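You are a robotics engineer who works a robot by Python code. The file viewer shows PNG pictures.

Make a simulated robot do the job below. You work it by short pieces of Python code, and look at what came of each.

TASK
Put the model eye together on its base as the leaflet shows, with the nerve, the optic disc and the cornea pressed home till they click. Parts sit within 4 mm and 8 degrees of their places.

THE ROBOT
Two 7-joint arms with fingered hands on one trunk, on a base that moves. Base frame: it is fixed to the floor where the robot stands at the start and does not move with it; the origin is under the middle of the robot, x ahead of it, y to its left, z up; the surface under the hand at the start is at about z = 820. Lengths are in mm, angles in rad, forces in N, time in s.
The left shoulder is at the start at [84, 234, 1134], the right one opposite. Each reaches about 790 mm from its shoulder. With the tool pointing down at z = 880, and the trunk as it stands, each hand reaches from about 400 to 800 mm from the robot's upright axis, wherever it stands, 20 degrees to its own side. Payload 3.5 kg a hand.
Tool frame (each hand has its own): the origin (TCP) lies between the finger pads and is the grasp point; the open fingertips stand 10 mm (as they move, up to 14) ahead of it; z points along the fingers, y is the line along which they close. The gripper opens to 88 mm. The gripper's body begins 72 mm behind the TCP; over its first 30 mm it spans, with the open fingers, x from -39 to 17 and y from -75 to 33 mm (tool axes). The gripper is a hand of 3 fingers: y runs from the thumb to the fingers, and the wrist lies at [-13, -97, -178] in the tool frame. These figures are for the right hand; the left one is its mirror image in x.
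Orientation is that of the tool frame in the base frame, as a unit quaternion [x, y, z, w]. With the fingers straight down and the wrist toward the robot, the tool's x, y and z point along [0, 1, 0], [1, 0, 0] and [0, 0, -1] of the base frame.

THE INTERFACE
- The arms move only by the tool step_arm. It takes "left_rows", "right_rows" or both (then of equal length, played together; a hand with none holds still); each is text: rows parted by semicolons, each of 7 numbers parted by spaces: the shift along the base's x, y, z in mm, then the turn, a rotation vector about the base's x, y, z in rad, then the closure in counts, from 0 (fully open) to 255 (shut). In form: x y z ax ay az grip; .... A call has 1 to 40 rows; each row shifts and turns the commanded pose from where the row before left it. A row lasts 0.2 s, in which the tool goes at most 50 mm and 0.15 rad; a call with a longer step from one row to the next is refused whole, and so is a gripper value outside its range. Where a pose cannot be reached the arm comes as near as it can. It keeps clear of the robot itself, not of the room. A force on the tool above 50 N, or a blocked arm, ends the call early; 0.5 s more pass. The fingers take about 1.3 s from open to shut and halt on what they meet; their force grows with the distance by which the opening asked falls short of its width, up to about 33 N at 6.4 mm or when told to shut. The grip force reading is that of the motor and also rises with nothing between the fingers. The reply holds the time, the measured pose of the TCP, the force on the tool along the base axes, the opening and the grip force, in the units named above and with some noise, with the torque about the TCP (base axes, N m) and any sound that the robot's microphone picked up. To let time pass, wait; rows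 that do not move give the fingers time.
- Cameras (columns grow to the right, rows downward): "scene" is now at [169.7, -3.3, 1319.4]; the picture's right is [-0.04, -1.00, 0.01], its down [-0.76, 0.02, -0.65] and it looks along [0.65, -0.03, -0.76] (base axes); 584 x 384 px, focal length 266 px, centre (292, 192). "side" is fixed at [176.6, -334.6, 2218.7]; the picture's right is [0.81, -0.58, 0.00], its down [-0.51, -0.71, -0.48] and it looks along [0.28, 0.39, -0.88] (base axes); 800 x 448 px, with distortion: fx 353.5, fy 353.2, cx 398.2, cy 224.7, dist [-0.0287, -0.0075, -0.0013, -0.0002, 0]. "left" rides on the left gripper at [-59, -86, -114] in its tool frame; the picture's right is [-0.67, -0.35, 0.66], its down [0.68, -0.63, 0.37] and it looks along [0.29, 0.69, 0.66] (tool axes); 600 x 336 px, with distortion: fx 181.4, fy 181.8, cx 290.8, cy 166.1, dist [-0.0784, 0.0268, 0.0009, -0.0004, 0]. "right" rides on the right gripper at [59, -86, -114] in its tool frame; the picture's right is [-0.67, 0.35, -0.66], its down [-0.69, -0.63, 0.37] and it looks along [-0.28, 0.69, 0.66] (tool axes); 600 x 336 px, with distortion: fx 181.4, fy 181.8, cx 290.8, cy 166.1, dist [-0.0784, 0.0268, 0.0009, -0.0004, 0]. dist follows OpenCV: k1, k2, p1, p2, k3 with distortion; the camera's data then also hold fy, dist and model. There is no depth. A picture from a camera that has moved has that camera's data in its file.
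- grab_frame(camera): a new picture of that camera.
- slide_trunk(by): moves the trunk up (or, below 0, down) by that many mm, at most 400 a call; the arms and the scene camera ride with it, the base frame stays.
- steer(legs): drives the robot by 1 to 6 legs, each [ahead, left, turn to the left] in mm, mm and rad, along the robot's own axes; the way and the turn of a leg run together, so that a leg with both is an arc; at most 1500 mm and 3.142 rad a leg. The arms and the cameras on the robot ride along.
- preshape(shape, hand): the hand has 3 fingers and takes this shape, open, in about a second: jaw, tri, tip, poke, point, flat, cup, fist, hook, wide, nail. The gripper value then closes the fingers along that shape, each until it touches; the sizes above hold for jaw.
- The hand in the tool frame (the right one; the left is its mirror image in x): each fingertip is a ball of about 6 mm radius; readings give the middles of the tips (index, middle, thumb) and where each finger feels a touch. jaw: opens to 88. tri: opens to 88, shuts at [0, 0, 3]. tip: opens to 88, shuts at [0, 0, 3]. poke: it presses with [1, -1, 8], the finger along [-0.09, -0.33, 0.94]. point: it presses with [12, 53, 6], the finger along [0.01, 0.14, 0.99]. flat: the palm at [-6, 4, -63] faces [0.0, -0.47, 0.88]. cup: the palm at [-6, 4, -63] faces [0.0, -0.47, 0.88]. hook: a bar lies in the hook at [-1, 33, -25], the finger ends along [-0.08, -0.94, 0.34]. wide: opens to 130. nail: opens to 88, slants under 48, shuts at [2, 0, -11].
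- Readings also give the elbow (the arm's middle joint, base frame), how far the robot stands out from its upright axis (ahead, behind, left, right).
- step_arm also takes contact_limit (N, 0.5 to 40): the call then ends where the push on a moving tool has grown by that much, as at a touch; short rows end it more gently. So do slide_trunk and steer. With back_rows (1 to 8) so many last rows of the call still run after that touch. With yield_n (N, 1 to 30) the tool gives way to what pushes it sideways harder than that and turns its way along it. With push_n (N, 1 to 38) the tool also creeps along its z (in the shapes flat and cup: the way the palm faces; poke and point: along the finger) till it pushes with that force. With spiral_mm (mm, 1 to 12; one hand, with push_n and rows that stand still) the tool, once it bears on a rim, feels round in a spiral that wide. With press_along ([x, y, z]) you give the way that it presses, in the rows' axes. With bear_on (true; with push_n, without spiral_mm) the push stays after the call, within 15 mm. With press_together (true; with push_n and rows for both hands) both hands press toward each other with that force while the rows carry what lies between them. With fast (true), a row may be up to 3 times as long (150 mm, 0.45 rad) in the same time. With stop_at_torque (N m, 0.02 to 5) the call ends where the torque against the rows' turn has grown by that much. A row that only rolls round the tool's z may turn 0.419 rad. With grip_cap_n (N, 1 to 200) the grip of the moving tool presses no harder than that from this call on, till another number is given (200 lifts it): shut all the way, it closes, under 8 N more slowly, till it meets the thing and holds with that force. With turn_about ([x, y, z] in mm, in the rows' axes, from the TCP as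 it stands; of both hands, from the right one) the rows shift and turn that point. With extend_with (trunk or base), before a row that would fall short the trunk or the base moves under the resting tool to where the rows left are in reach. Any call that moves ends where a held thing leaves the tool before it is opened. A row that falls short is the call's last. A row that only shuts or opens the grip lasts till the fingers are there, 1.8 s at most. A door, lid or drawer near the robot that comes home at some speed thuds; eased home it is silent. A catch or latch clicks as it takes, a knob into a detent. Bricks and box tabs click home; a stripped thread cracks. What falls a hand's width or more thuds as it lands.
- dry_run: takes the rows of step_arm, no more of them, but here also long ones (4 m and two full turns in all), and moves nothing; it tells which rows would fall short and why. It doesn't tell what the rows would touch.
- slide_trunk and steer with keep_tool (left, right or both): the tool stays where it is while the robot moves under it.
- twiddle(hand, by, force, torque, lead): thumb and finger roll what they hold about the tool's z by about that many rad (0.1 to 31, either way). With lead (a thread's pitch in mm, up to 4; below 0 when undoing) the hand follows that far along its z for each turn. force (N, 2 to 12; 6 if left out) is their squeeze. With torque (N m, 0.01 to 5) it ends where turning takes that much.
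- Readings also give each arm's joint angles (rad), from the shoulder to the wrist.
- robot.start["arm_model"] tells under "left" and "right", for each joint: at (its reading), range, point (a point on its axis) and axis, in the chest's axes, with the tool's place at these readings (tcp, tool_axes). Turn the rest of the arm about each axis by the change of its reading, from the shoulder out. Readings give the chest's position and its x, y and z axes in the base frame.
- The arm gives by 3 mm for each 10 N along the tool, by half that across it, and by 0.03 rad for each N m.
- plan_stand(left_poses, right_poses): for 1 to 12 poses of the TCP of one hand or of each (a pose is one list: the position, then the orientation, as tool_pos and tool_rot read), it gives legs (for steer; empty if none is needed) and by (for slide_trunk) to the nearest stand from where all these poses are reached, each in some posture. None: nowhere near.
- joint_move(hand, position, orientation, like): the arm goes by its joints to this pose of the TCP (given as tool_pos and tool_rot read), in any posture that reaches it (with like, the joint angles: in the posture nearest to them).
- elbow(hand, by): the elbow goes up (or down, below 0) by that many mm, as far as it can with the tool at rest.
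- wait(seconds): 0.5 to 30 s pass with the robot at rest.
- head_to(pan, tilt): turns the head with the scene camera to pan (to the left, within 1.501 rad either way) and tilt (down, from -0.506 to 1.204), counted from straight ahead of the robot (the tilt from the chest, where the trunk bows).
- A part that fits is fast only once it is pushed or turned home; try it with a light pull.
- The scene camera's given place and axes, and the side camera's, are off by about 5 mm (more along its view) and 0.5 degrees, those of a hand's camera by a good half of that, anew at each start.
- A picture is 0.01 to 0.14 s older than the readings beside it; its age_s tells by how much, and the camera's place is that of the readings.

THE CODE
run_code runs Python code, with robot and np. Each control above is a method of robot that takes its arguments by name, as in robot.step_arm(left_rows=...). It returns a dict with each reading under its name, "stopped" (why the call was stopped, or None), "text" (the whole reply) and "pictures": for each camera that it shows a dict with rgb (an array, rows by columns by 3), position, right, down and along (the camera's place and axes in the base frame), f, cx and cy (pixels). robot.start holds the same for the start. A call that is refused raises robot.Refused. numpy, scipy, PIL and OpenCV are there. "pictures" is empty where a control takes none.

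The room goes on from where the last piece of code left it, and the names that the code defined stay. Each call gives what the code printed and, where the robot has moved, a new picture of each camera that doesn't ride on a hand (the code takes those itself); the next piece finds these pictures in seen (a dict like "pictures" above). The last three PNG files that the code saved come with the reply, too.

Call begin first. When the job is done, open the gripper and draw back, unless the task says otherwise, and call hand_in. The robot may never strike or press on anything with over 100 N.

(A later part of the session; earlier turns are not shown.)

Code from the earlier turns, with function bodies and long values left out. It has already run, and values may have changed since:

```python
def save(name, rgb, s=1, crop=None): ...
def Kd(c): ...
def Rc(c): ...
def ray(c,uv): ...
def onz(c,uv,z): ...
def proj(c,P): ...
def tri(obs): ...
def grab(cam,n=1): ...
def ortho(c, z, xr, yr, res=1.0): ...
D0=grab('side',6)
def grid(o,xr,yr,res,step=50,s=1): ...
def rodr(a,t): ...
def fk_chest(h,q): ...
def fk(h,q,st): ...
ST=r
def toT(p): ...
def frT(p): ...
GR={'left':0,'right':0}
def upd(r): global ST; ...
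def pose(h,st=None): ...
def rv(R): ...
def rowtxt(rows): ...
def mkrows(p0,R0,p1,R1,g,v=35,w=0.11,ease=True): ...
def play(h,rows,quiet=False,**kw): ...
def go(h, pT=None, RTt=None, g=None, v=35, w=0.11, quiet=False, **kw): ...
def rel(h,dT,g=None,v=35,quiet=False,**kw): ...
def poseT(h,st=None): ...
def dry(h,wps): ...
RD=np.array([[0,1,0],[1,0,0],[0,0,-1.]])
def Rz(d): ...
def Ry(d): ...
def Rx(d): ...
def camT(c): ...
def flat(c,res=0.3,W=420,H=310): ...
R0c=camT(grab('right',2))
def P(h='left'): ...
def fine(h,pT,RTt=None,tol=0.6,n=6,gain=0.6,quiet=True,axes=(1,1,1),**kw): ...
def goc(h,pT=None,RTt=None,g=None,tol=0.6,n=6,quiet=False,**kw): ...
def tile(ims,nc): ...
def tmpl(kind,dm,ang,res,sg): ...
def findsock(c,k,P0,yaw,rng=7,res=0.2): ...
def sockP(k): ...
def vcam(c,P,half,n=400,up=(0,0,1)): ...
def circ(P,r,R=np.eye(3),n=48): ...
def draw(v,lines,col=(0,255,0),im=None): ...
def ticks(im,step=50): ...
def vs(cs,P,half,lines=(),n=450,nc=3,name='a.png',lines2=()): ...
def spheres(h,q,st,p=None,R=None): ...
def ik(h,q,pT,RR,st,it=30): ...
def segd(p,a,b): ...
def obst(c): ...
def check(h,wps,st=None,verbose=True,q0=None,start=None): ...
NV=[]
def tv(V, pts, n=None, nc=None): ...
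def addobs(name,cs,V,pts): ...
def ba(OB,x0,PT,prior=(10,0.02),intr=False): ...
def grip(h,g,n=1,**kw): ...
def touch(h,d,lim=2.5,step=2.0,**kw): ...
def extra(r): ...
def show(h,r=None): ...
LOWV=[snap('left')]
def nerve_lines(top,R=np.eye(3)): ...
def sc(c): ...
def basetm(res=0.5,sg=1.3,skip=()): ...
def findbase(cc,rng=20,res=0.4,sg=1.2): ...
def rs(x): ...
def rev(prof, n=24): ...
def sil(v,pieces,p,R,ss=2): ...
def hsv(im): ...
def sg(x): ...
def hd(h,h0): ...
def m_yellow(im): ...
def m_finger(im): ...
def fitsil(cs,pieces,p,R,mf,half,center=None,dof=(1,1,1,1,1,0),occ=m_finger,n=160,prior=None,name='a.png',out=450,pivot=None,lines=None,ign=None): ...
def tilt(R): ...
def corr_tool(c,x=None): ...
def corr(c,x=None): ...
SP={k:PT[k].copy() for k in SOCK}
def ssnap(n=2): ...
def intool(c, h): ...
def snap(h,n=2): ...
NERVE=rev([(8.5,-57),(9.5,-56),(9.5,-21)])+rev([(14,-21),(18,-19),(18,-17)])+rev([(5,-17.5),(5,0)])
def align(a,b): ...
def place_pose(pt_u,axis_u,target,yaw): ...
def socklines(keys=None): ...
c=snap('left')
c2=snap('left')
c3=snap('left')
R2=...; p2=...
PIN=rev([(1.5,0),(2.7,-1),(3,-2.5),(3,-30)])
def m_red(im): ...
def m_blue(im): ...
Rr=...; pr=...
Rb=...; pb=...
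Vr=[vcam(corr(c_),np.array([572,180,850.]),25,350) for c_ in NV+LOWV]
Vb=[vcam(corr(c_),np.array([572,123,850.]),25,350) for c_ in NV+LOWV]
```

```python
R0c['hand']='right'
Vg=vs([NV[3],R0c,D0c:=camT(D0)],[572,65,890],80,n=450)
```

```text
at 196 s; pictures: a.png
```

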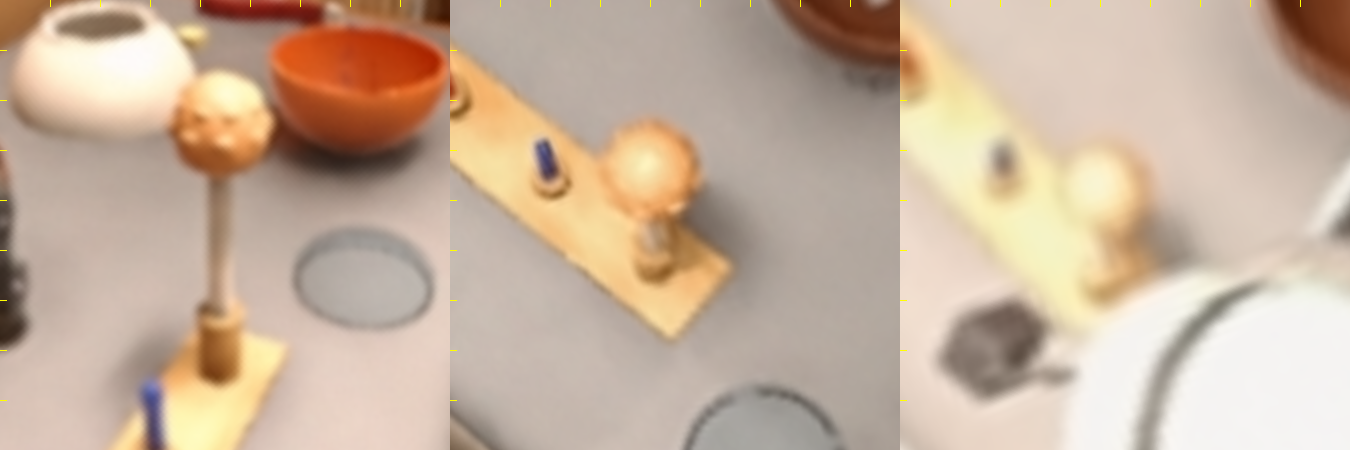

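```python
print(tv(Vg,[(222,123),(652,169),(1103,188)]),tv(Vg,[(220,368),(655,265),None]))
GB=tv(Vg,[(222,123),(652,169),None])[:3]; print(GB)
# finger spheres, tip shape nearly shut, left hand, tool frame
FS=np.array([[0,15,3,7],[0,22,-10,8],[0,28,-24,8],[0,27,-45,9],[0,26,-64,10],[8,18,-25,8],[8,25,-45,9],[12,26,-64,10],[0,-15,3,7],[0,-22,-10,9],[0,-30,-38,10],[0,-25,-60,15]])
for yaw,lean in [(-75,0),(-60,0),(-60,15),(-45,25),(-50,20),(-90,0)]:
    R=Rz(yaw)@Rx(-lean)@RD; p=np.array([573,124,863.])
    d=min(np.linalg.norm(p+R@f[:3]-GB)-f[3]-17 for f in FS)
    print(yaw,lean,'gland',round(d),end=' '); check('left',[(p,R)],start=([573,124,900],R),q0=np.array([1.5,.4,-1.16,.9,2.2,-1.3,-.5]))
```

```text
[568.83  71.46 933.62   4.09] [569.96  73.1  828.26   0.52]
[570.05  73.21 934.85]
-75 0 gland 2 [573. 124. 863.] ik 0.000 {'leaflet': (35, 'cam')} elb [ 291.  314. 1078.] q [ 1.44  0.3  -1.13  0.76  2.2  -1.28 -0.69]
-60 0 gland 6 [573. 124. 863.] ik 0.002 {'leaflet': (6, 'cam')} elb [ 283.  345. 1083.] q [ 1.44  0.42 -1.24  1.    2.01 -1.03 -0.34]
-60 15 gland 22 [573. 124. 863.] ik 0.001 {'leaflet': (41, 'cam')} elb [ 297.  288. 1081.] q [ 1.47  0.22 -1.12  0.52  2.36 -1.37 -0.49]
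-45 25 gland 39 [573. 124. 863.] ik 0.000 {'leaflet': (41, 'cam')} elb [ 289.  312. 1071.] q [ 1.42  0.29 -1.14  0.63  2.37 -1.25 -0.24]
-50 20 gland 32 [573. 124. 863.] ik 0.000 {'leaflet': (37, 'cam')} elb [ 291.  310. 1075.] q [ 1.44  0.29 -1.15  0.64  2.34 -1.26 -0.3 ]
-90 0 gland -1 [573. 124. 863.] ik 0.005 {'leaflet': (28, 'fore')} elb [ 303.  233. 1097.] q [ 1.56  0.06 -1.06  0.19  2.42 -1.61 -1.08]
at 196 s; pictures: none, as the robot has not moved
```

```python
grip('left',190,n=2)
RB=Rz(-45)@Rx(-22)@RD
PB=np.array([572.7,124.1,858.5]); tg=PB-RB@[-0.3,0,3]
wps=[(np.array([560,220,930]),RB),(tg+[0,10,35],RB),(tg+[0,0,22],RB)]
check('left',wps); print(dry('left',wps+[(tg,RB)])['text'])
go('left',*wps[0]); go('left',*wps[1],v=15); goc('left',*wps[2],v=8,n=2)
c=snap('left')
def tips(h):
    p,R=poseT(h); return [p+R@np.array(t) for t in ST[h+'_fingertips']]
V=vs([c],PB+[0,0,10],40,[[t] for t in tips('left')]+[np.array([[572.93,123.89,863.4],[571.7,125.3,835.4]])],n=600)
```

```text
[560. 220. 930.] ik 0.000 {} elb [ 265.  396. 1111.] q [ 1.46  0.61 -1.16  0.9   2.46 -1.33 -0.17]
[574. 135. 896.] ik 0.000 {'leaflet': (44, 'cam')} elb [ 287.  339. 1094.] q [ 1.48  0.41 -1.21  0.8   2.37 -1.2  -0.16]
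[574. 125. 883.] ik 0.001 {'leaflet': (38, 'cam')} elb [ 289.  331. 1087.] q [ 1.46  0.37 -1.21  0.77  2.35 -1.18 -0.18]
every row is in reach
left fingertips at the last pose, as now bent (base frame): [[592.0, -56.0, 856.0], [604.0, -27.0, 894.0], [576.0, -25.0, 858.0]]
left T [558.81 220.76 928.8 ] F [0.79 0.86 0.3 ] open 21.6 gf 0.1 elb [ 259.  405. 1108.]  
left T [573.43 136.35 896.4 ] F [-0.3 -0.4 -0.4] open 21.6 gf 0.1 elb [ 286.  349. 1092.]  
left T [574.08 126.01 882.8 ] F [-0.25  0.14 -0.2 ] open 21.6 gf 0.1 elb [ 288.  339. 1088.]
at 204 s; pictures: scene, side, a.png
```

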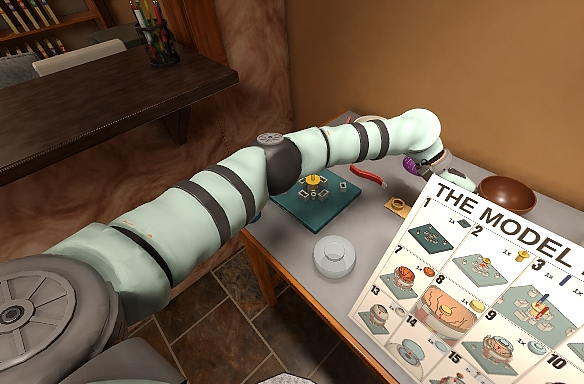

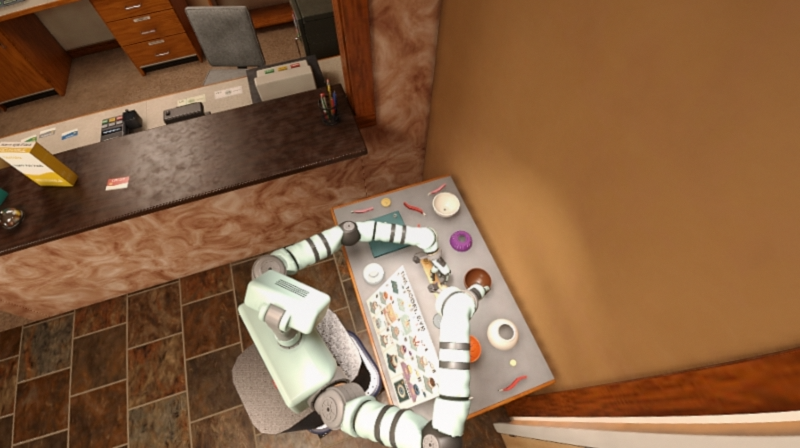

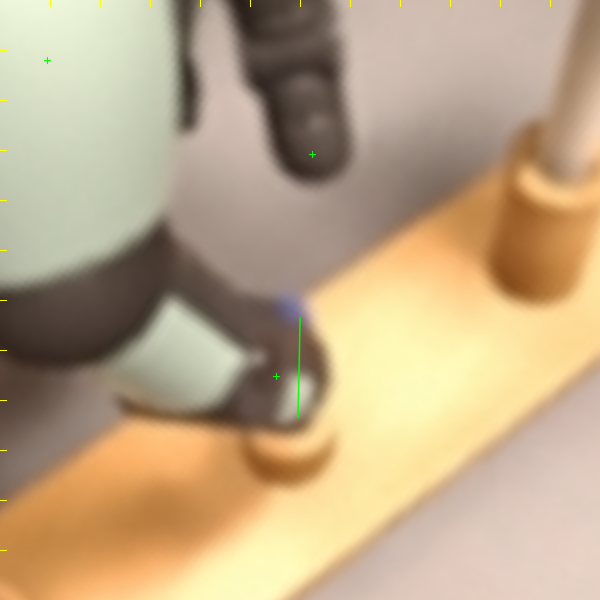

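```python
PB=PB+[0.6,0.8,0]; tg=PB-RB@[-0.3,0,3]
go('left',tg,RB,v=4,contact_limit=3); upd(robot.wait(seconds=0.5))
c=snap('left'); print(tg,poseT('left')[0],ST['left_fingertips'])
V=vs([c],PB,30,[[t] for t in tips('left')]+[np.array([[573.5,124.7,863.4],[572.3,126.1,835.4]])],n=600,lines2=[np.array(tips('left'))[[0,2]]])
```

```text
left T [574.79 124.66 862.7 ] F [-0.2   0.67  0.  ] open 21.6 gf 0.1 elb [ 286.  332. 1079.]  
[574.29 125.89 861.17] [575.61 124.69 862.  ] [[-0.7, 16.6, 4.3], [7.9, -3.7, -40.4], [-0.5, -17.5, 2.7]]
at 206 s; pictures: scene, side, a.png
```

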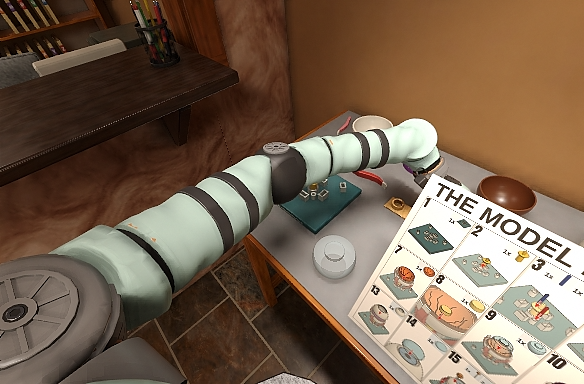

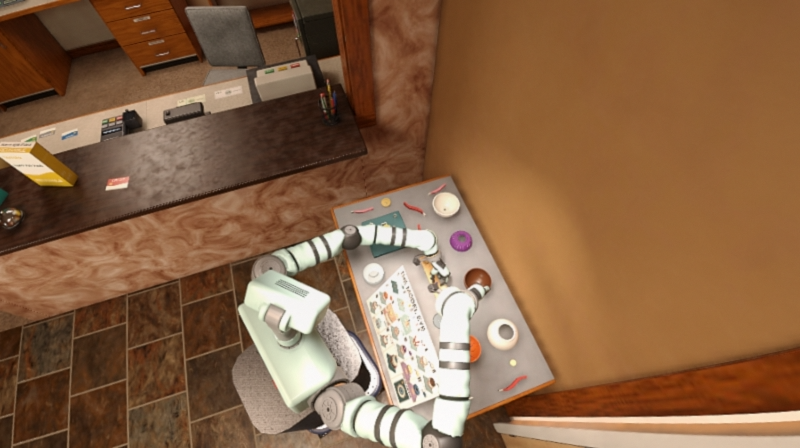

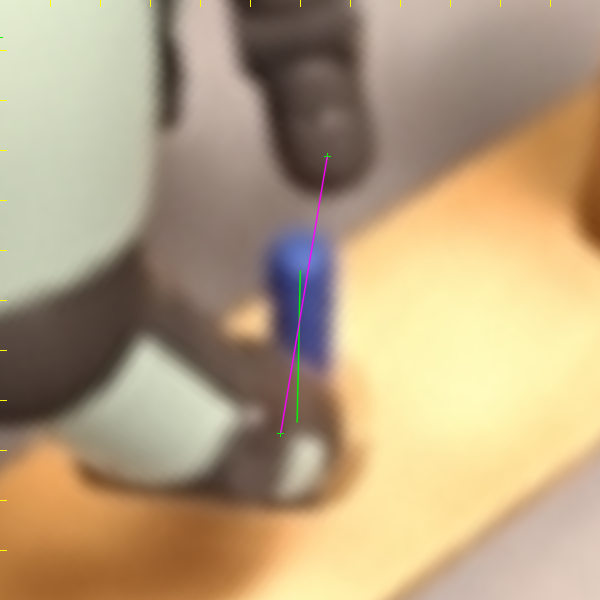

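```python
r=grip('left',255,grip_cap_n=4); show('left'); print(ST['left_fingertips'])
c=snap('left')
r=rel('left',[0,0,4],v=2); print(ST['left_fingertips']); c2=snap('left')
V=vs([c,c2],PB,30,[[t] for t in tips('left')],n=500)
```

```text
left T [575.61 124.69 862.1 ] F [-0.49  0.59 -0.6 ] open 0.0 gf 4.0 elb [ 286.  328. 1077.]  ['left_mean force: [-0.06, -0.13, 0.22]', 'left_touch: [[-0.4, 2.7, 4.9], -, [0.9, -4.5, 3.7]]', 'right_mean force: [0.04, 0.07, -0.12]']
[[-0.8, 5.1, 4.1], [8.3, -2.5, -43.1], [1.2, -9.3, 2.8]]
left T [573.05 124.56 866.1 ] F [-0.47  0.9  -0.7 ] open 0.0 gf 3.7 elb [ 286.  331. 1080.]  ['left_touch: [[0.6, 2.2, 4.3], -, [-0.2, -5.2, 2.2]]']
[[-0.8, 5.1, 4.1], [7.0, -2.1, -45.7], [0.2, -9.8, 2.6]]
at 208 s; pictures: scene, side, a.png
```

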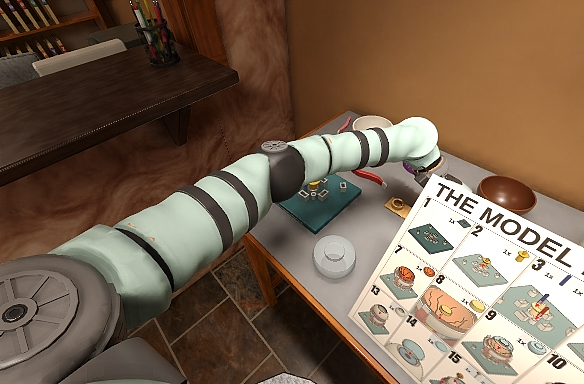

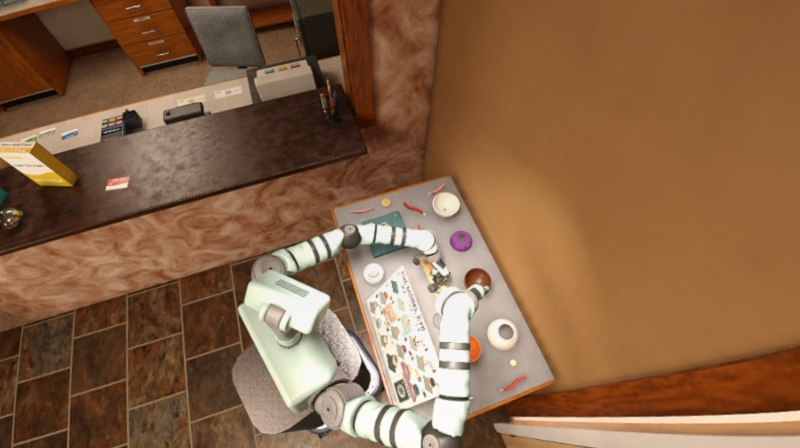

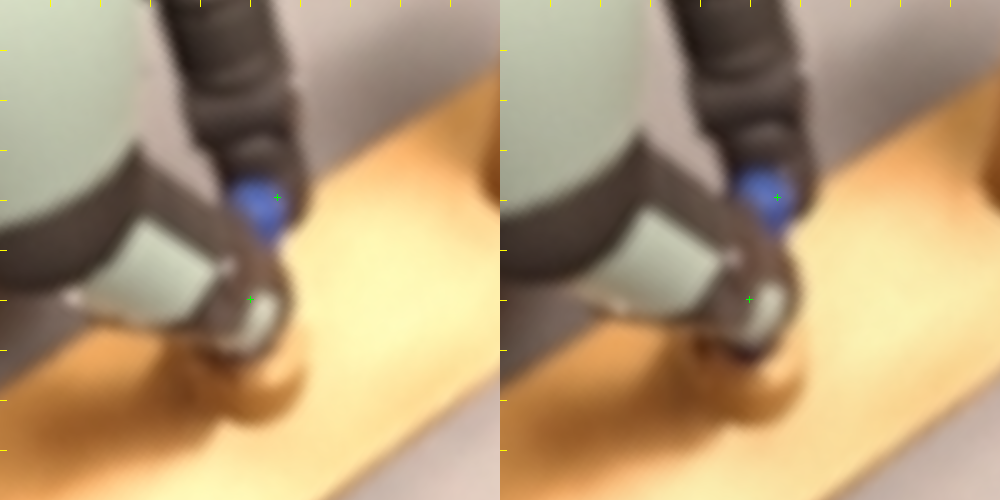

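```python
rel('left',[0,0,14],v=3); rel('left',[0,8,20],v=10,quiet=True)
go('left',[555,240,940],RB,v=25,quiet=True)
go('left',[440,360,1080],RB,v=30)
upd(robot.head_to(pan=0.1,tilt=0.5)); s1=ssnap(); c=snap('left')
go('left',[440,360,1080],Rz(35)@Rx(-22)@RD,w=0.1); upd(robot.wait(seconds=0.5)); s2=ssnap()
HV=[intool(k,'left') for k in (s1,s2,c)]
V=vs(HV,[0,0,-15],35,[[[0,0,0]]],n=480); print(ST['left_fingertips'])
```

```text
left T [573.18 125.54 880.  ] F [ 0.68 -0.53  1.1 ] open 0.0 gf 3.7 elb [ 285.  336. 1089.]  ['left_touch: [[0.5, 2.0, 4.1], -, [0.1, -4.6, 2.8]]']
left T [ 440.38  361.76 1081.6 ] F [0.19 0.06 0.5 ] open 0.0 gf 4.0 elb [ 145.  514. 1191.]  ['left_touch: [[-1.6, 1.3, 3.6], -, [-1.9, -5.2, 3.4]]']
left T [ 439.88  360.25 1079.5 ] F [-0.14 -0.25 -0.2 ] open 0.0 gf 4.1 elb [  76.  531. 1237.]  ['left_touch: [[-0.2, 2.1, 4.2], -, [-0.7, -5.2, 3.2]]']
[[-0.7, 5.7, 4.5], [7.0, -2.1, -45.7], [0.0, -10.3, 3.1]]
at 221 s; pictures: scene, side, a.png
```

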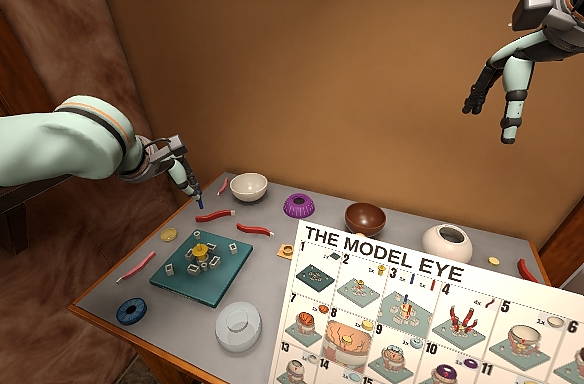

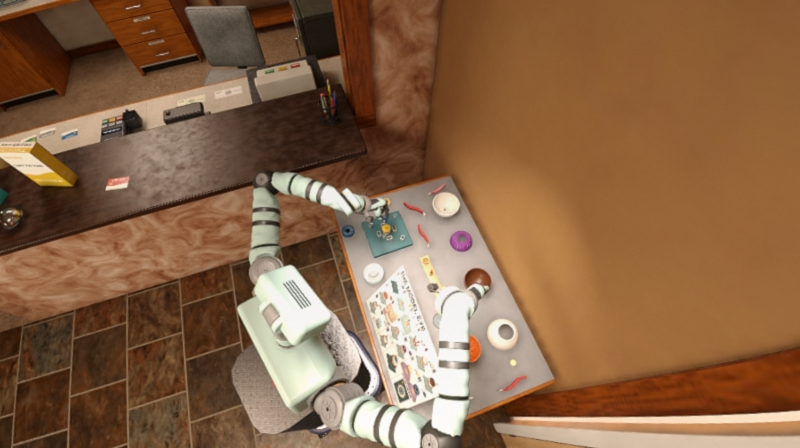

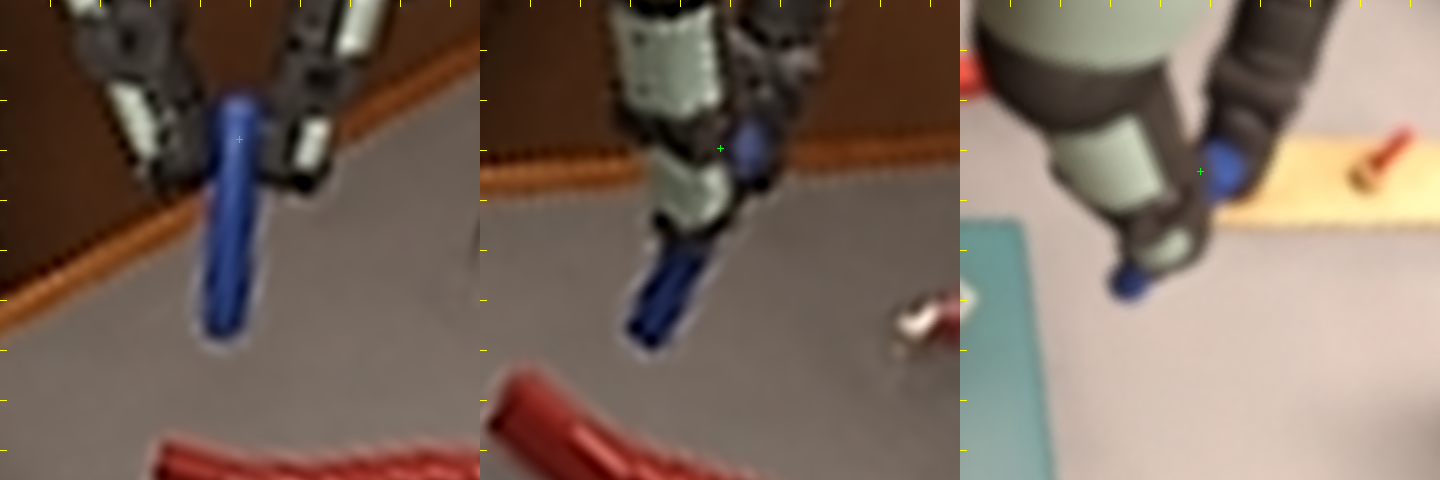

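```python
a=tv(V,[(238,115),(750,143),(1226,163)]); b=tv(V,[(223,326),(648,333),(1131,281)])
ax=(a-b)[:3]; print(a,b,np.linalg.norm(ax)); ax/=np.linalg.norm(ax); print(np.degrees(np.arcsin(ax)))
pin_top,pin_bot,pin_ax=a[:3],b[:3],ax
def place_pose(pt_u,axis_u,target,yaw):
    # yaw = heading of the closing axis
    M0=align(axis_u,[0,0,1]); y0=np.degrees(np.arctan2(M0[1,0],M0[0,0]))
    M=Rz(yaw-y0)@M0; return np.array(target,float)-M@pt_u, M@RD
p1,R1=place_pose(pin_bot,pin_ax,SP['blue']+[0,0,10],-43)
print(p1); check('left',[(p1+[0,0,50],R1),(p1,R1)])
go('left',p1+[0,0,45],R1); goc('left',p1,R1,v=12,n=2)
upd(robot.head_to(pan=0.55,tilt=0.7))
c=snap('left'); s=ssnap()
def held(h,pts):
    p,R=poseT(h); return p+np.atleast_2d(pts)@(R@RD).T
V=vs([c,s],SP['blue']+[0,0,10],40,socklines(),n=600,lines2=[held('left',[pin_top,pin_bot])])
```

```text
[-0.16 -4.49  3.5   1.53] [ -2.88  10.83 -31.13   0.74] 37.97316870509406
[  4.12 -23.8   65.81]
[475.27 437.55 900.48]
[475. 438. 950.] ik 0.000 {'counter': (49, 'wrist')} elb [ 178.  493. 1120.] q [ 1.29  1.01 -1.05  0.87  2.8  -1.68 -0.4 ]
[475. 438. 900.] ik 0.002 {'counter': (48, 'wrist')} elb [ 183.  484. 1095.] q [ 1.23  0.95 -1.05  0.79  2.77 -1.63 -0.5 ]
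left T [475.48 435.88 944.4 ] F [-0.85  0.06 -0.4 ] open 0.0 gf 3.8 elb [ 169.  495. 1106.]  ['left_touch: [[-0.9, 2.3, 3.9], -, [-1.0, -3.4, 3.0]]']
left T [475.49 437.24 900.6 ] F [ 0.66 -0.12  0.3 ] open 0.0 gf 4.0 elb [ 174.  483. 1073.]  ['left_touch: [[-1.2, 2.5, 4.3], -, [-1.3, -5.4, 2.9]]']
at 228 s; pictures: scene, side, a.png
```

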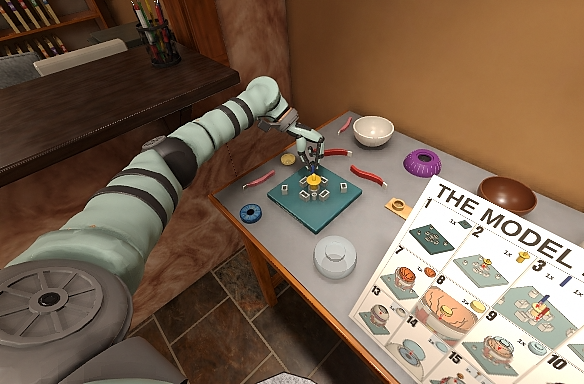

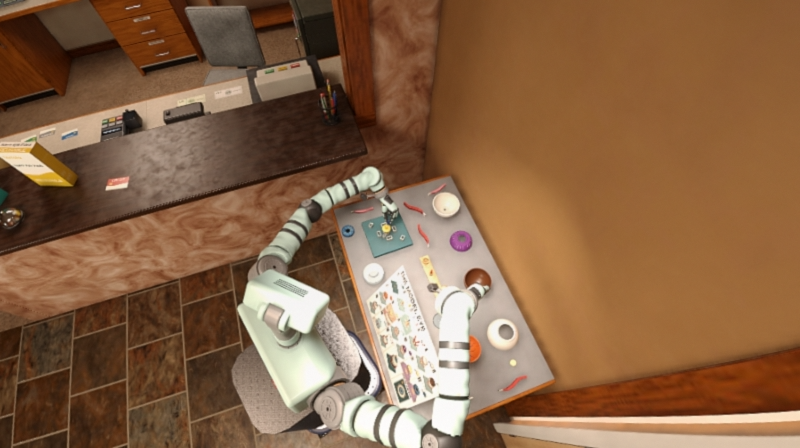

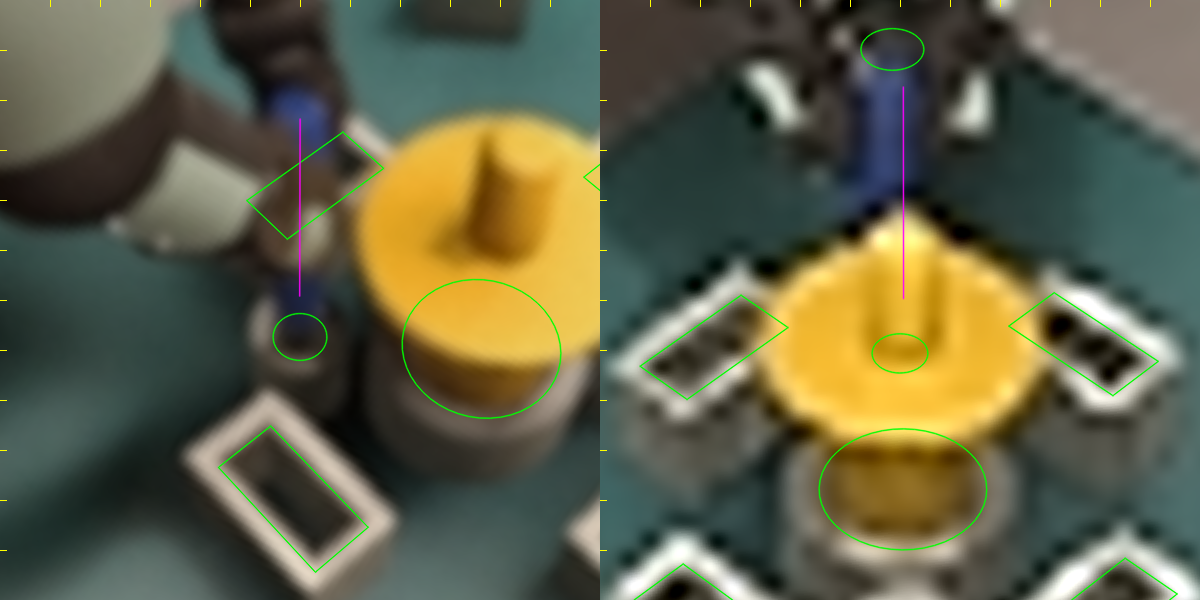

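```python
rel('left',[0.95,-0.9,-5],v=2.5)
c=snap('left'); s=ssnap()
V=vs([c,s],SP['blue']+[0,0,10],30,socklines(),n=500,lines2=[held('left',[pin_top,pin_bot])],name='b.png')
touch('left',[0,0,-9],lim=1.8,step=1.0)
c=snap('left'); s=ssnap()
V=vs([c,s],SP['blue']+[0,0,10],30,socklines(),n=500,lines2=[held('left',[pin_top,pin_bot])])
```

```text
left T [475.12 437.44 895.1 ] F [ 0.06 -0.19  0.1 ] open 0.0 gf 4.6 elb [ 179.  481. 1072.]  ['left_touch: [[-0.9, 1.4, 3.4], -, [-1.3, -5.5, 2.9]]']
left T [475.87 436.31 886.2 ] F [-0.4  0.3 -0.1] open 0.1 gf 4.4 elb [ 179.  479. 1065.]  ['left_touch: [[-1.7, 1.9, 4.0], -, [-0.9, -5.1, 2.6]]']
at 232 s; pictures: scene, side, b.png, a.png
```

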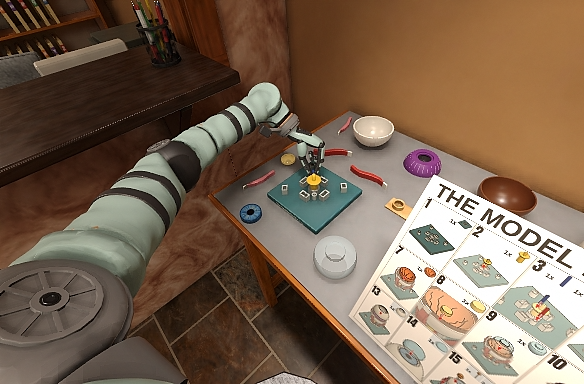

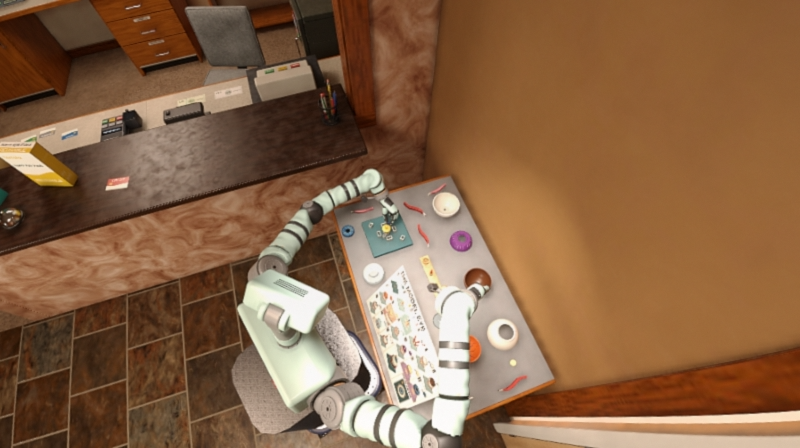

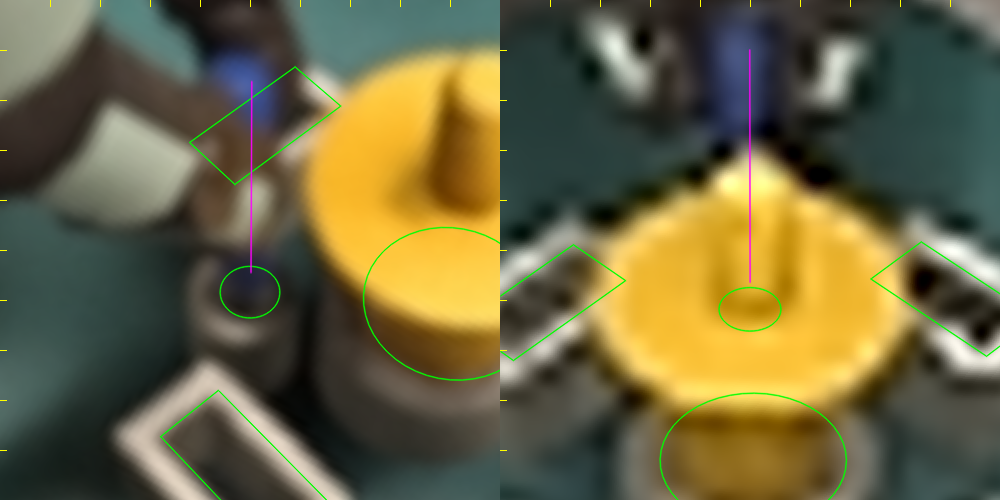

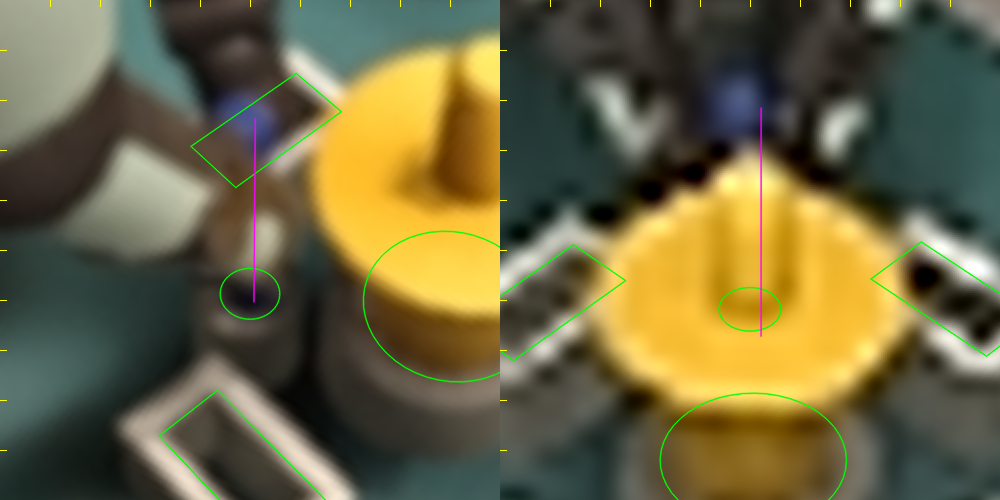

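```python
touch('left',[0,0,-14],lim=2,step=1.0); print(held('left',[pin_top,pin_bot]),ST['left_fingertips'])
c=snap('left'); s=ssnap()
V=vs([c,s],SP['blue']+[0,0,10],30,socklines(),n=500,lines2=[held('left',[pin_top,pin_bot])])
```

```text
left T [476.68 436.76 874.4 ] F [-0.14 -0.25  2.  ] open 0.0 gf 4.3 elb [ 181.  475. 1063.] STOP stopped in row 14 (left hand): the force on the tool changed by as much as was asked; the commanded pose now lies on the row's line, as far along as t ['left_touch: [[-1.6, 2.2, 3.0], -, [-0.1, -5.4, 3.3]]']
[[474.46 435.13 879.39]
 [474.5  435.2  841.42]] [[-0.9, 6.0, 4.0], [7.0, -2.1, -45.7], [-0.1, -8.6, 2.7]]
at 235 s; pictures: scene, side, a.png
```

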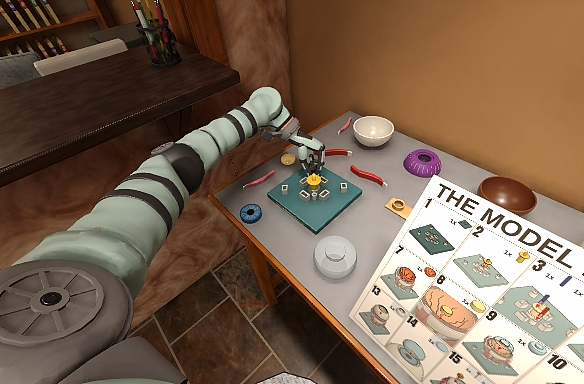

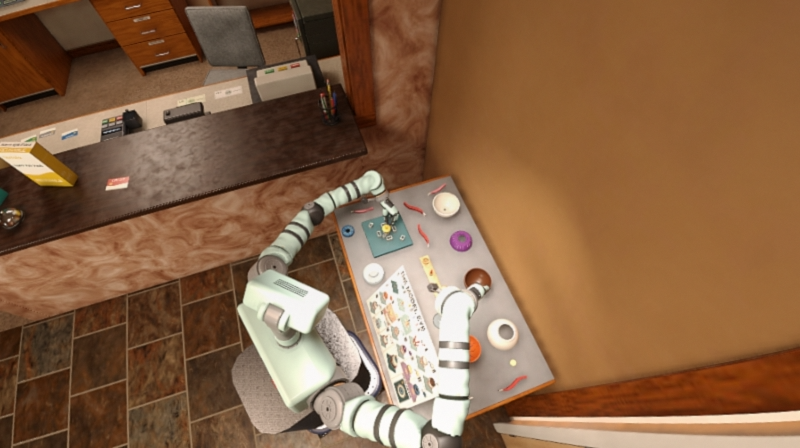

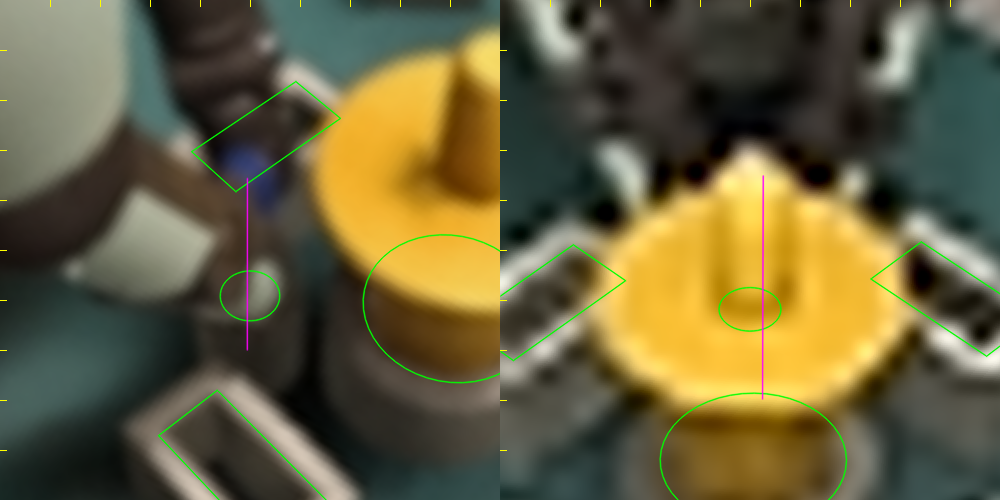

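```python
grip('left',190,n=2); show('left'); rel('left',[0,0,40],v=8)
cb=snap('left')
RB=Rz(-50)@Rx(-8)@RD
PB=np.array([572.4,180.4,859.0]); tg=PB-RB@[-0.3,-1,3]
wps=[(np.array([550,260,930]),RB),(tg+[0,0,35],RB),(tg,RB)]
check('left',wps)
go('left',*wps[0],quiet=True); goc('left',*wps[1],v=20,n=2); c0=snap('left')
go('left',tg,RB,v=5,contact_limit=3); upd(robot.wait(seconds=0.5))
c=snap('left'); print(tg,poseT('left')[0],ST['left_fingertips'])
vs([cb],SP['blue']+[0,0,10],35,socklines(),n=450,name='b.png')
V=vs([c0,c],PB,30,[[t] for t in tips('left')]+[np.array([[572.4,179.9,864],[570.7,181.5,836.7]])],n=500,lines2=[np.array(tips('left'))[[0,2]],[PB]])
```

```text
left T [476.78 436.78 873.9 ] F [-0.99 -0.19  0.5 ] open 22.0 gf 0.0 elb [ 180.  475. 1064.]  ['left_mean force: [0.07, 0.2, 0.63]', 'right_mean force: [-0.23, -0.29, 0.05]']
left T [475.93 436.12 914.3 ] F [-0.12  0.07 -0.8 ] open 22.0 gf 0.1 elb [ 177.  485. 1079.]  
[550. 260. 930.] ik 0.000 {} elb [ 238.  426. 1086.] q [ 1.31  0.69 -0.9   1.13  2.1  -1.39 -0.17]
[574. 180. 897.] ik 0.000 {'leaflet': (53, 'cam')} elb [ 268.  370. 1072.] q [ 1.35  0.48 -0.96  0.99  1.97 -1.28 -0.15]
[574. 180. 862.] ik 0.002 {'leaflet': (50, 'cam')} elb [ 265.  362. 1055.] q [ 1.3   0.44 -0.96  0.94  1.94 -1.23 -0.23]
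left T [574.03 180.   897.4 ] F [-0.02 -0.63 -1.4 ] open 22.0 gf 0.1 elb [ 265.  374. 1070.]  
left T [573.08 179.71 862.9 ] F [ 0.55 -0.46 -0.1 ] open 22.0 gf 0.0 elb [ 264.  370. 1053.]  
[573.59 180.09 861.93] [572.98 179.69 862.9 ] [[1.1, 18.3, 4.2], [6.7, -3.2, -40.5], [-0.4, -17.6, 3.9]]
at 246 s; pictures: scene, side, b.png, a.png
```

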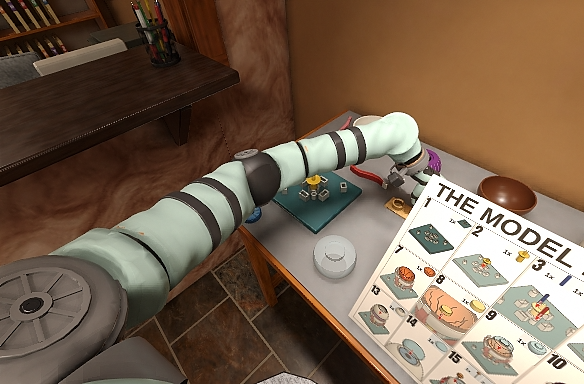

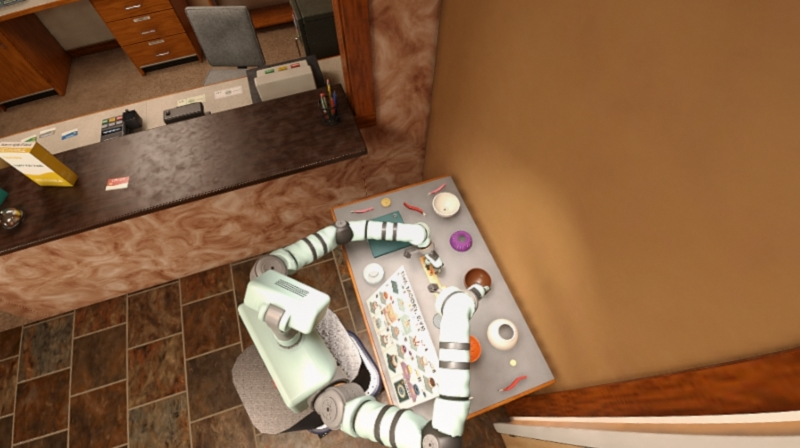

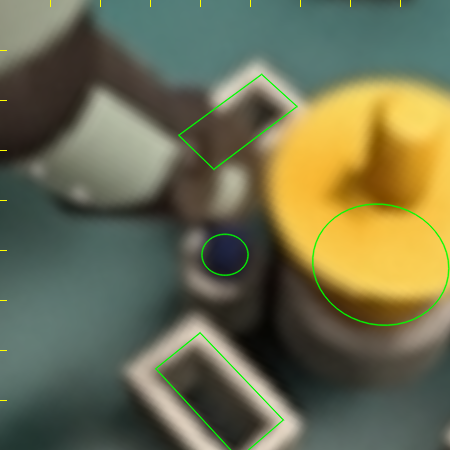

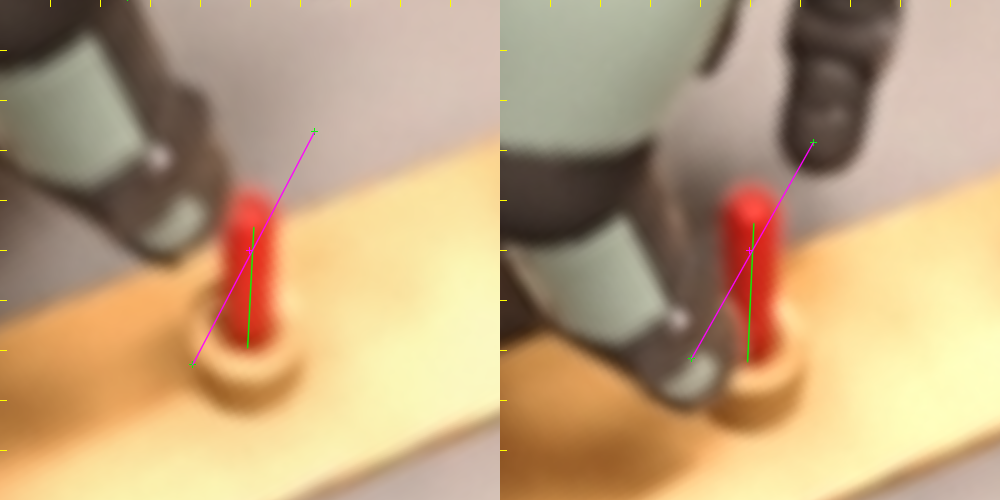

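```python
r=grip('left',255,grip_cap_n=4); show('left'); print(ST['left_fingertips'])
r=rel('left',[0,0,4],v=2); 
assert ST['left_fingertips'][0][1]-ST['left_fingertips'][2][1]>13
rel('left',[0,0,14],v=3); rel('left',[0,8,20],v=10,quiet=True)
go('left',[545,260,950],RB,v=25,quiet=True)
go('left',[430,350,1100],RB,v=30)
upd(robot.head_to(pan=0.1,tilt=0.5)); s1=ssnap(); c=snap('left')
go('left',[430,350,1100],Rz(35)@Rx(-8)@RD,w=0.1); upd(robot.wait(seconds=0.5)); s2=ssnap()
HV=[intool(k,'left') for k in (s1,s2,c)]
V=vs(HV,[0,0,-15],35,[[[0,0,0]]],n=480); print(ST['left_fingertips'])
```

```text
left T [573.1  179.62 862.9 ] F [-0.38 -0.84  0.2 ] open 2.9 gf 3.8 elb [ 264.  370. 1053.]  ['left_mean force: [0.11, -0.17, -0.01]', 'left_touch: [[-0.9, 2.6, 2.9], -, [0.9, -4.0, 3.1]]', 'right_mean force: [-0.03, -0.02, 0.09]']
[[-1.2, 7.2, 3.7], [6.7, -3.3, -43.0], [-0.4, -7.8, 1.7]]
left T [573.6  179.35 867.2 ] F [ 0.13  0.98 -0.2 ] open 2.9 gf 4.1 elb [ 264.  368. 1059.]  ['left_touch: [[-1.3, 2.9, 3.3], -, [0.2, -3.4, 3.9]]']
left T [572.73 180.55 882.  ] F [ 0.21 -0.36  0.1 ] open 2.9 gf 4.2 elb [ 267.  372. 1064.]  ['left_touch: [[-0.9, 2.7, 2.6], -, [0.0, -2.9, 2.8]]']
left T [ 431.65  349.28 1098.6 ] F [ 0.55  0.27 -0.4 ] open 1.2 gf 4.1 elb [ 136.  516. 1176.]  ['left_touch: [[-0.6, 2.8, 2.8], -, [-1.3, -2.2, 3.2]]']
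left T [ 430.99  350.44 1102.3 ] F [ 0.39 -0.62  0.1 ] open 2.2 gf 4.1 elb [ 114.  514. 1240.]  ['left_touch: [[-0.1, 2.2, 3.6], -, [-0.7, -2.6, 3.1]]']
[[-1.2, 7.2, 3.7], [6.9, -3.5, -45.8], [0.0, -7.8, 2.4]]
at 261 s; pictures: scene, side, a.png
```

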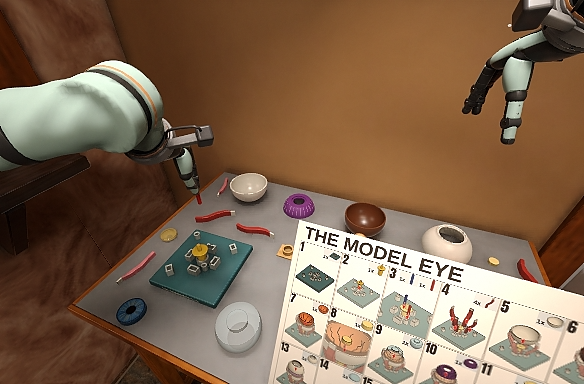

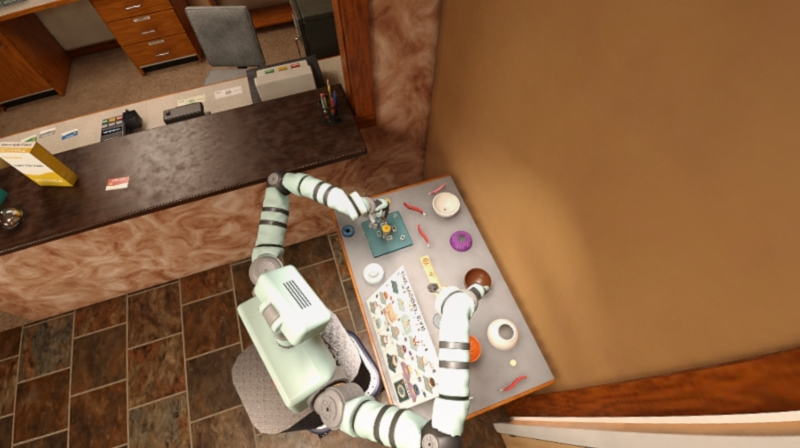

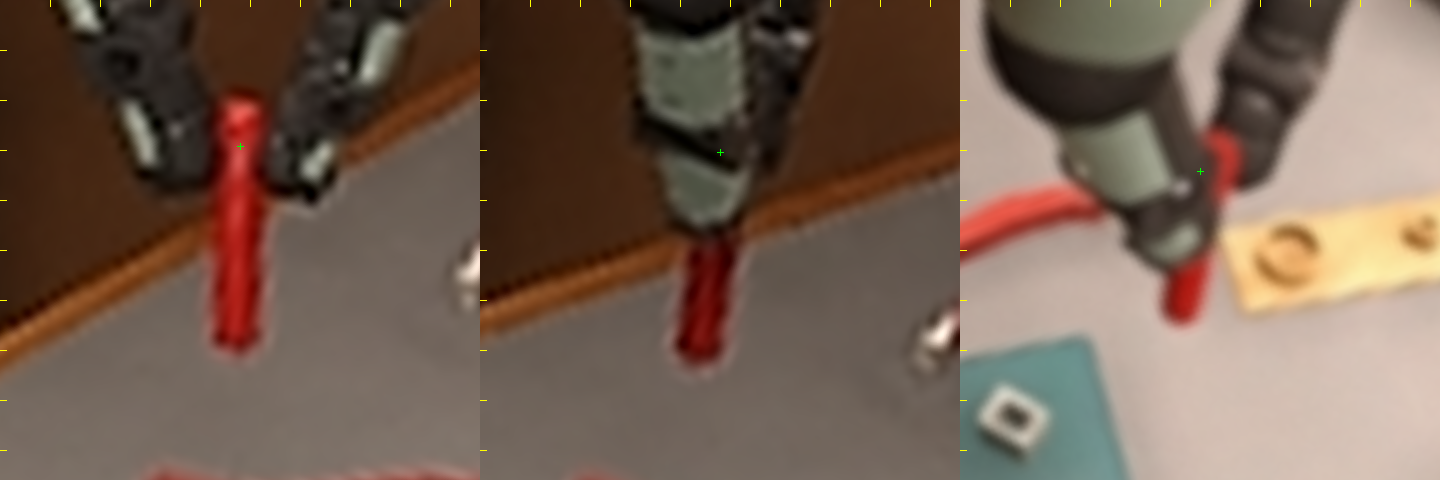

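```python
a=tv(V,[(240,110),None,(1222,149)]); b=tv(V,[(236,338),(698,349),(1181,307)])
ax=(a-b)[:3]; print(a,b,np.linalg.norm(ax)); ax/=np.linalg.norm(ax); print(np.degrees(np.arcsin(ax)))
pin_top,pin_bot,pin_ax=a[:3],b[:3],ax
p1,R1=place_pose(pin_bot,pin_ax,SP['red']+[0,0,7],-43)
go('left',p1+[-3,-3,45],R1); goc('left',p1,R1,v=10,n=2)
upd(robot.head_to(pan=0.1,tilt=0.5))
c=snap('left'); s=ssnap()
V=vs([c,s],SP['red']+[0,0,10],30,socklines(),n=600,lines2=[held('left',[pin_top,pin_bot])]); print(held('left',[pin_top,pin_bot])-SP['red'])
```

```text
[ 0.15 -3.47  6.99  0.42] [ -1.02   3.09 -33.6    0.58] 41.134795939360394
[ 1.62 -9.17 80.69]
left T [434.97 396.44 942.9 ] F [-0.01 -0.32 -0.1 ] open 2.2 gf 3.8 elb [ 101.  530. 1116.]  ['left_touch: [[-0.7, 2.7, 3.4], -, [-1.2, -3.0, 3.0]]']
left T [439.52 402.57 899.5 ] F [-0.22  0.04 -0.3 ] open 2.2 gf 4.3 elb [ 106.  527. 1096.]  ['left_touch: [[-1.3, 2.9, 3.0], -, [-0.9, -2.3, 3.0]]']
[[-0.3   1.75 49.46]
 [-0.41  1.85  8.32]]
at 268 s; pictures: scene, side, a.png
```

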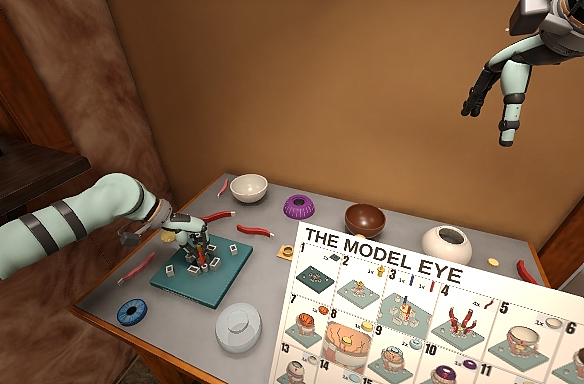

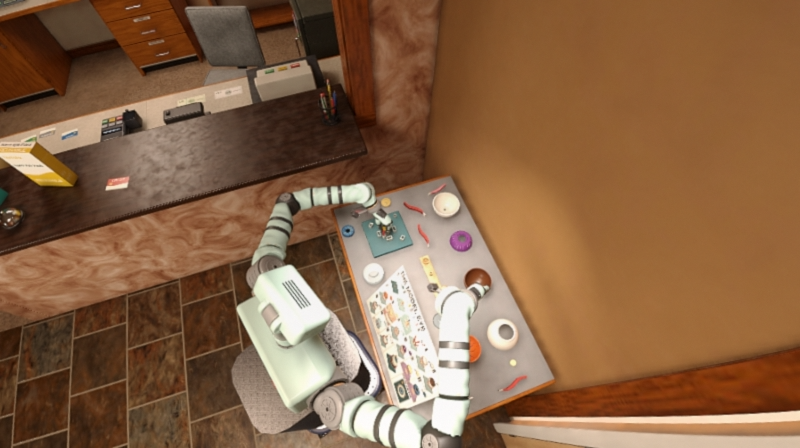

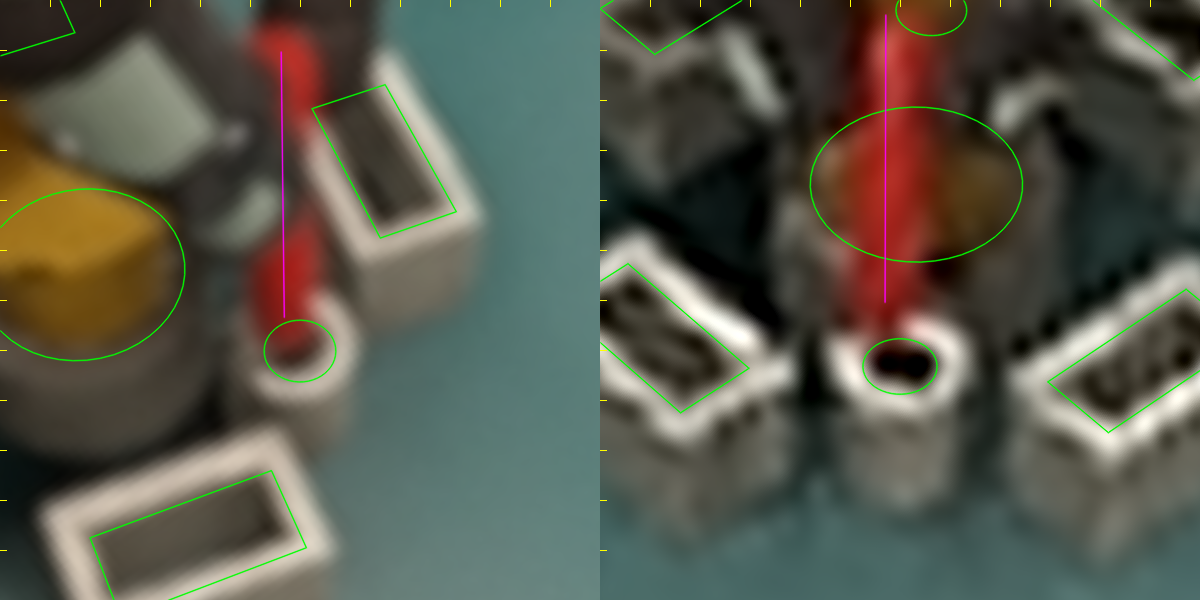

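```python
rel('left',[0.3,-1.7,-3],v=2)
r=touch('left',[0,0,-9],lim=1.8,step=1.0); print(held('left',[pin_top,pin_bot])-SP['red'])
c=snap('left'); s=ssnap()
V=vs([c,s],SP['red']+[0,0,10],30,socklines(),n=500,lines2=[held('left',[pin_top,pin_bot])])
```

```text
left T [438.33 398.47 895.3 ] F [ 0.47 -0.17 -0.1 ] open 2.2 gf 4.2 elb [ 107.  525. 1086.]  ['left_touch: [[-0.6, 3.3, 1.7], -, [-1.4, -2.9, 2.8]]']
left T [440.77 399.4  885.1 ] F [ 0.66 -0.12 -0.6 ] open 2.2 gf 3.9 elb [ 107.  524. 1084.]  ['left_touch: [[-1.7, 2.9, 2.8], -, [-0.8, -3.1, 2.6]]']
[[ 0.98 -1.52 35.06]
 [ 0.86 -1.43 -6.08]]
at 271 s; pictures: scene, side, a.png
```

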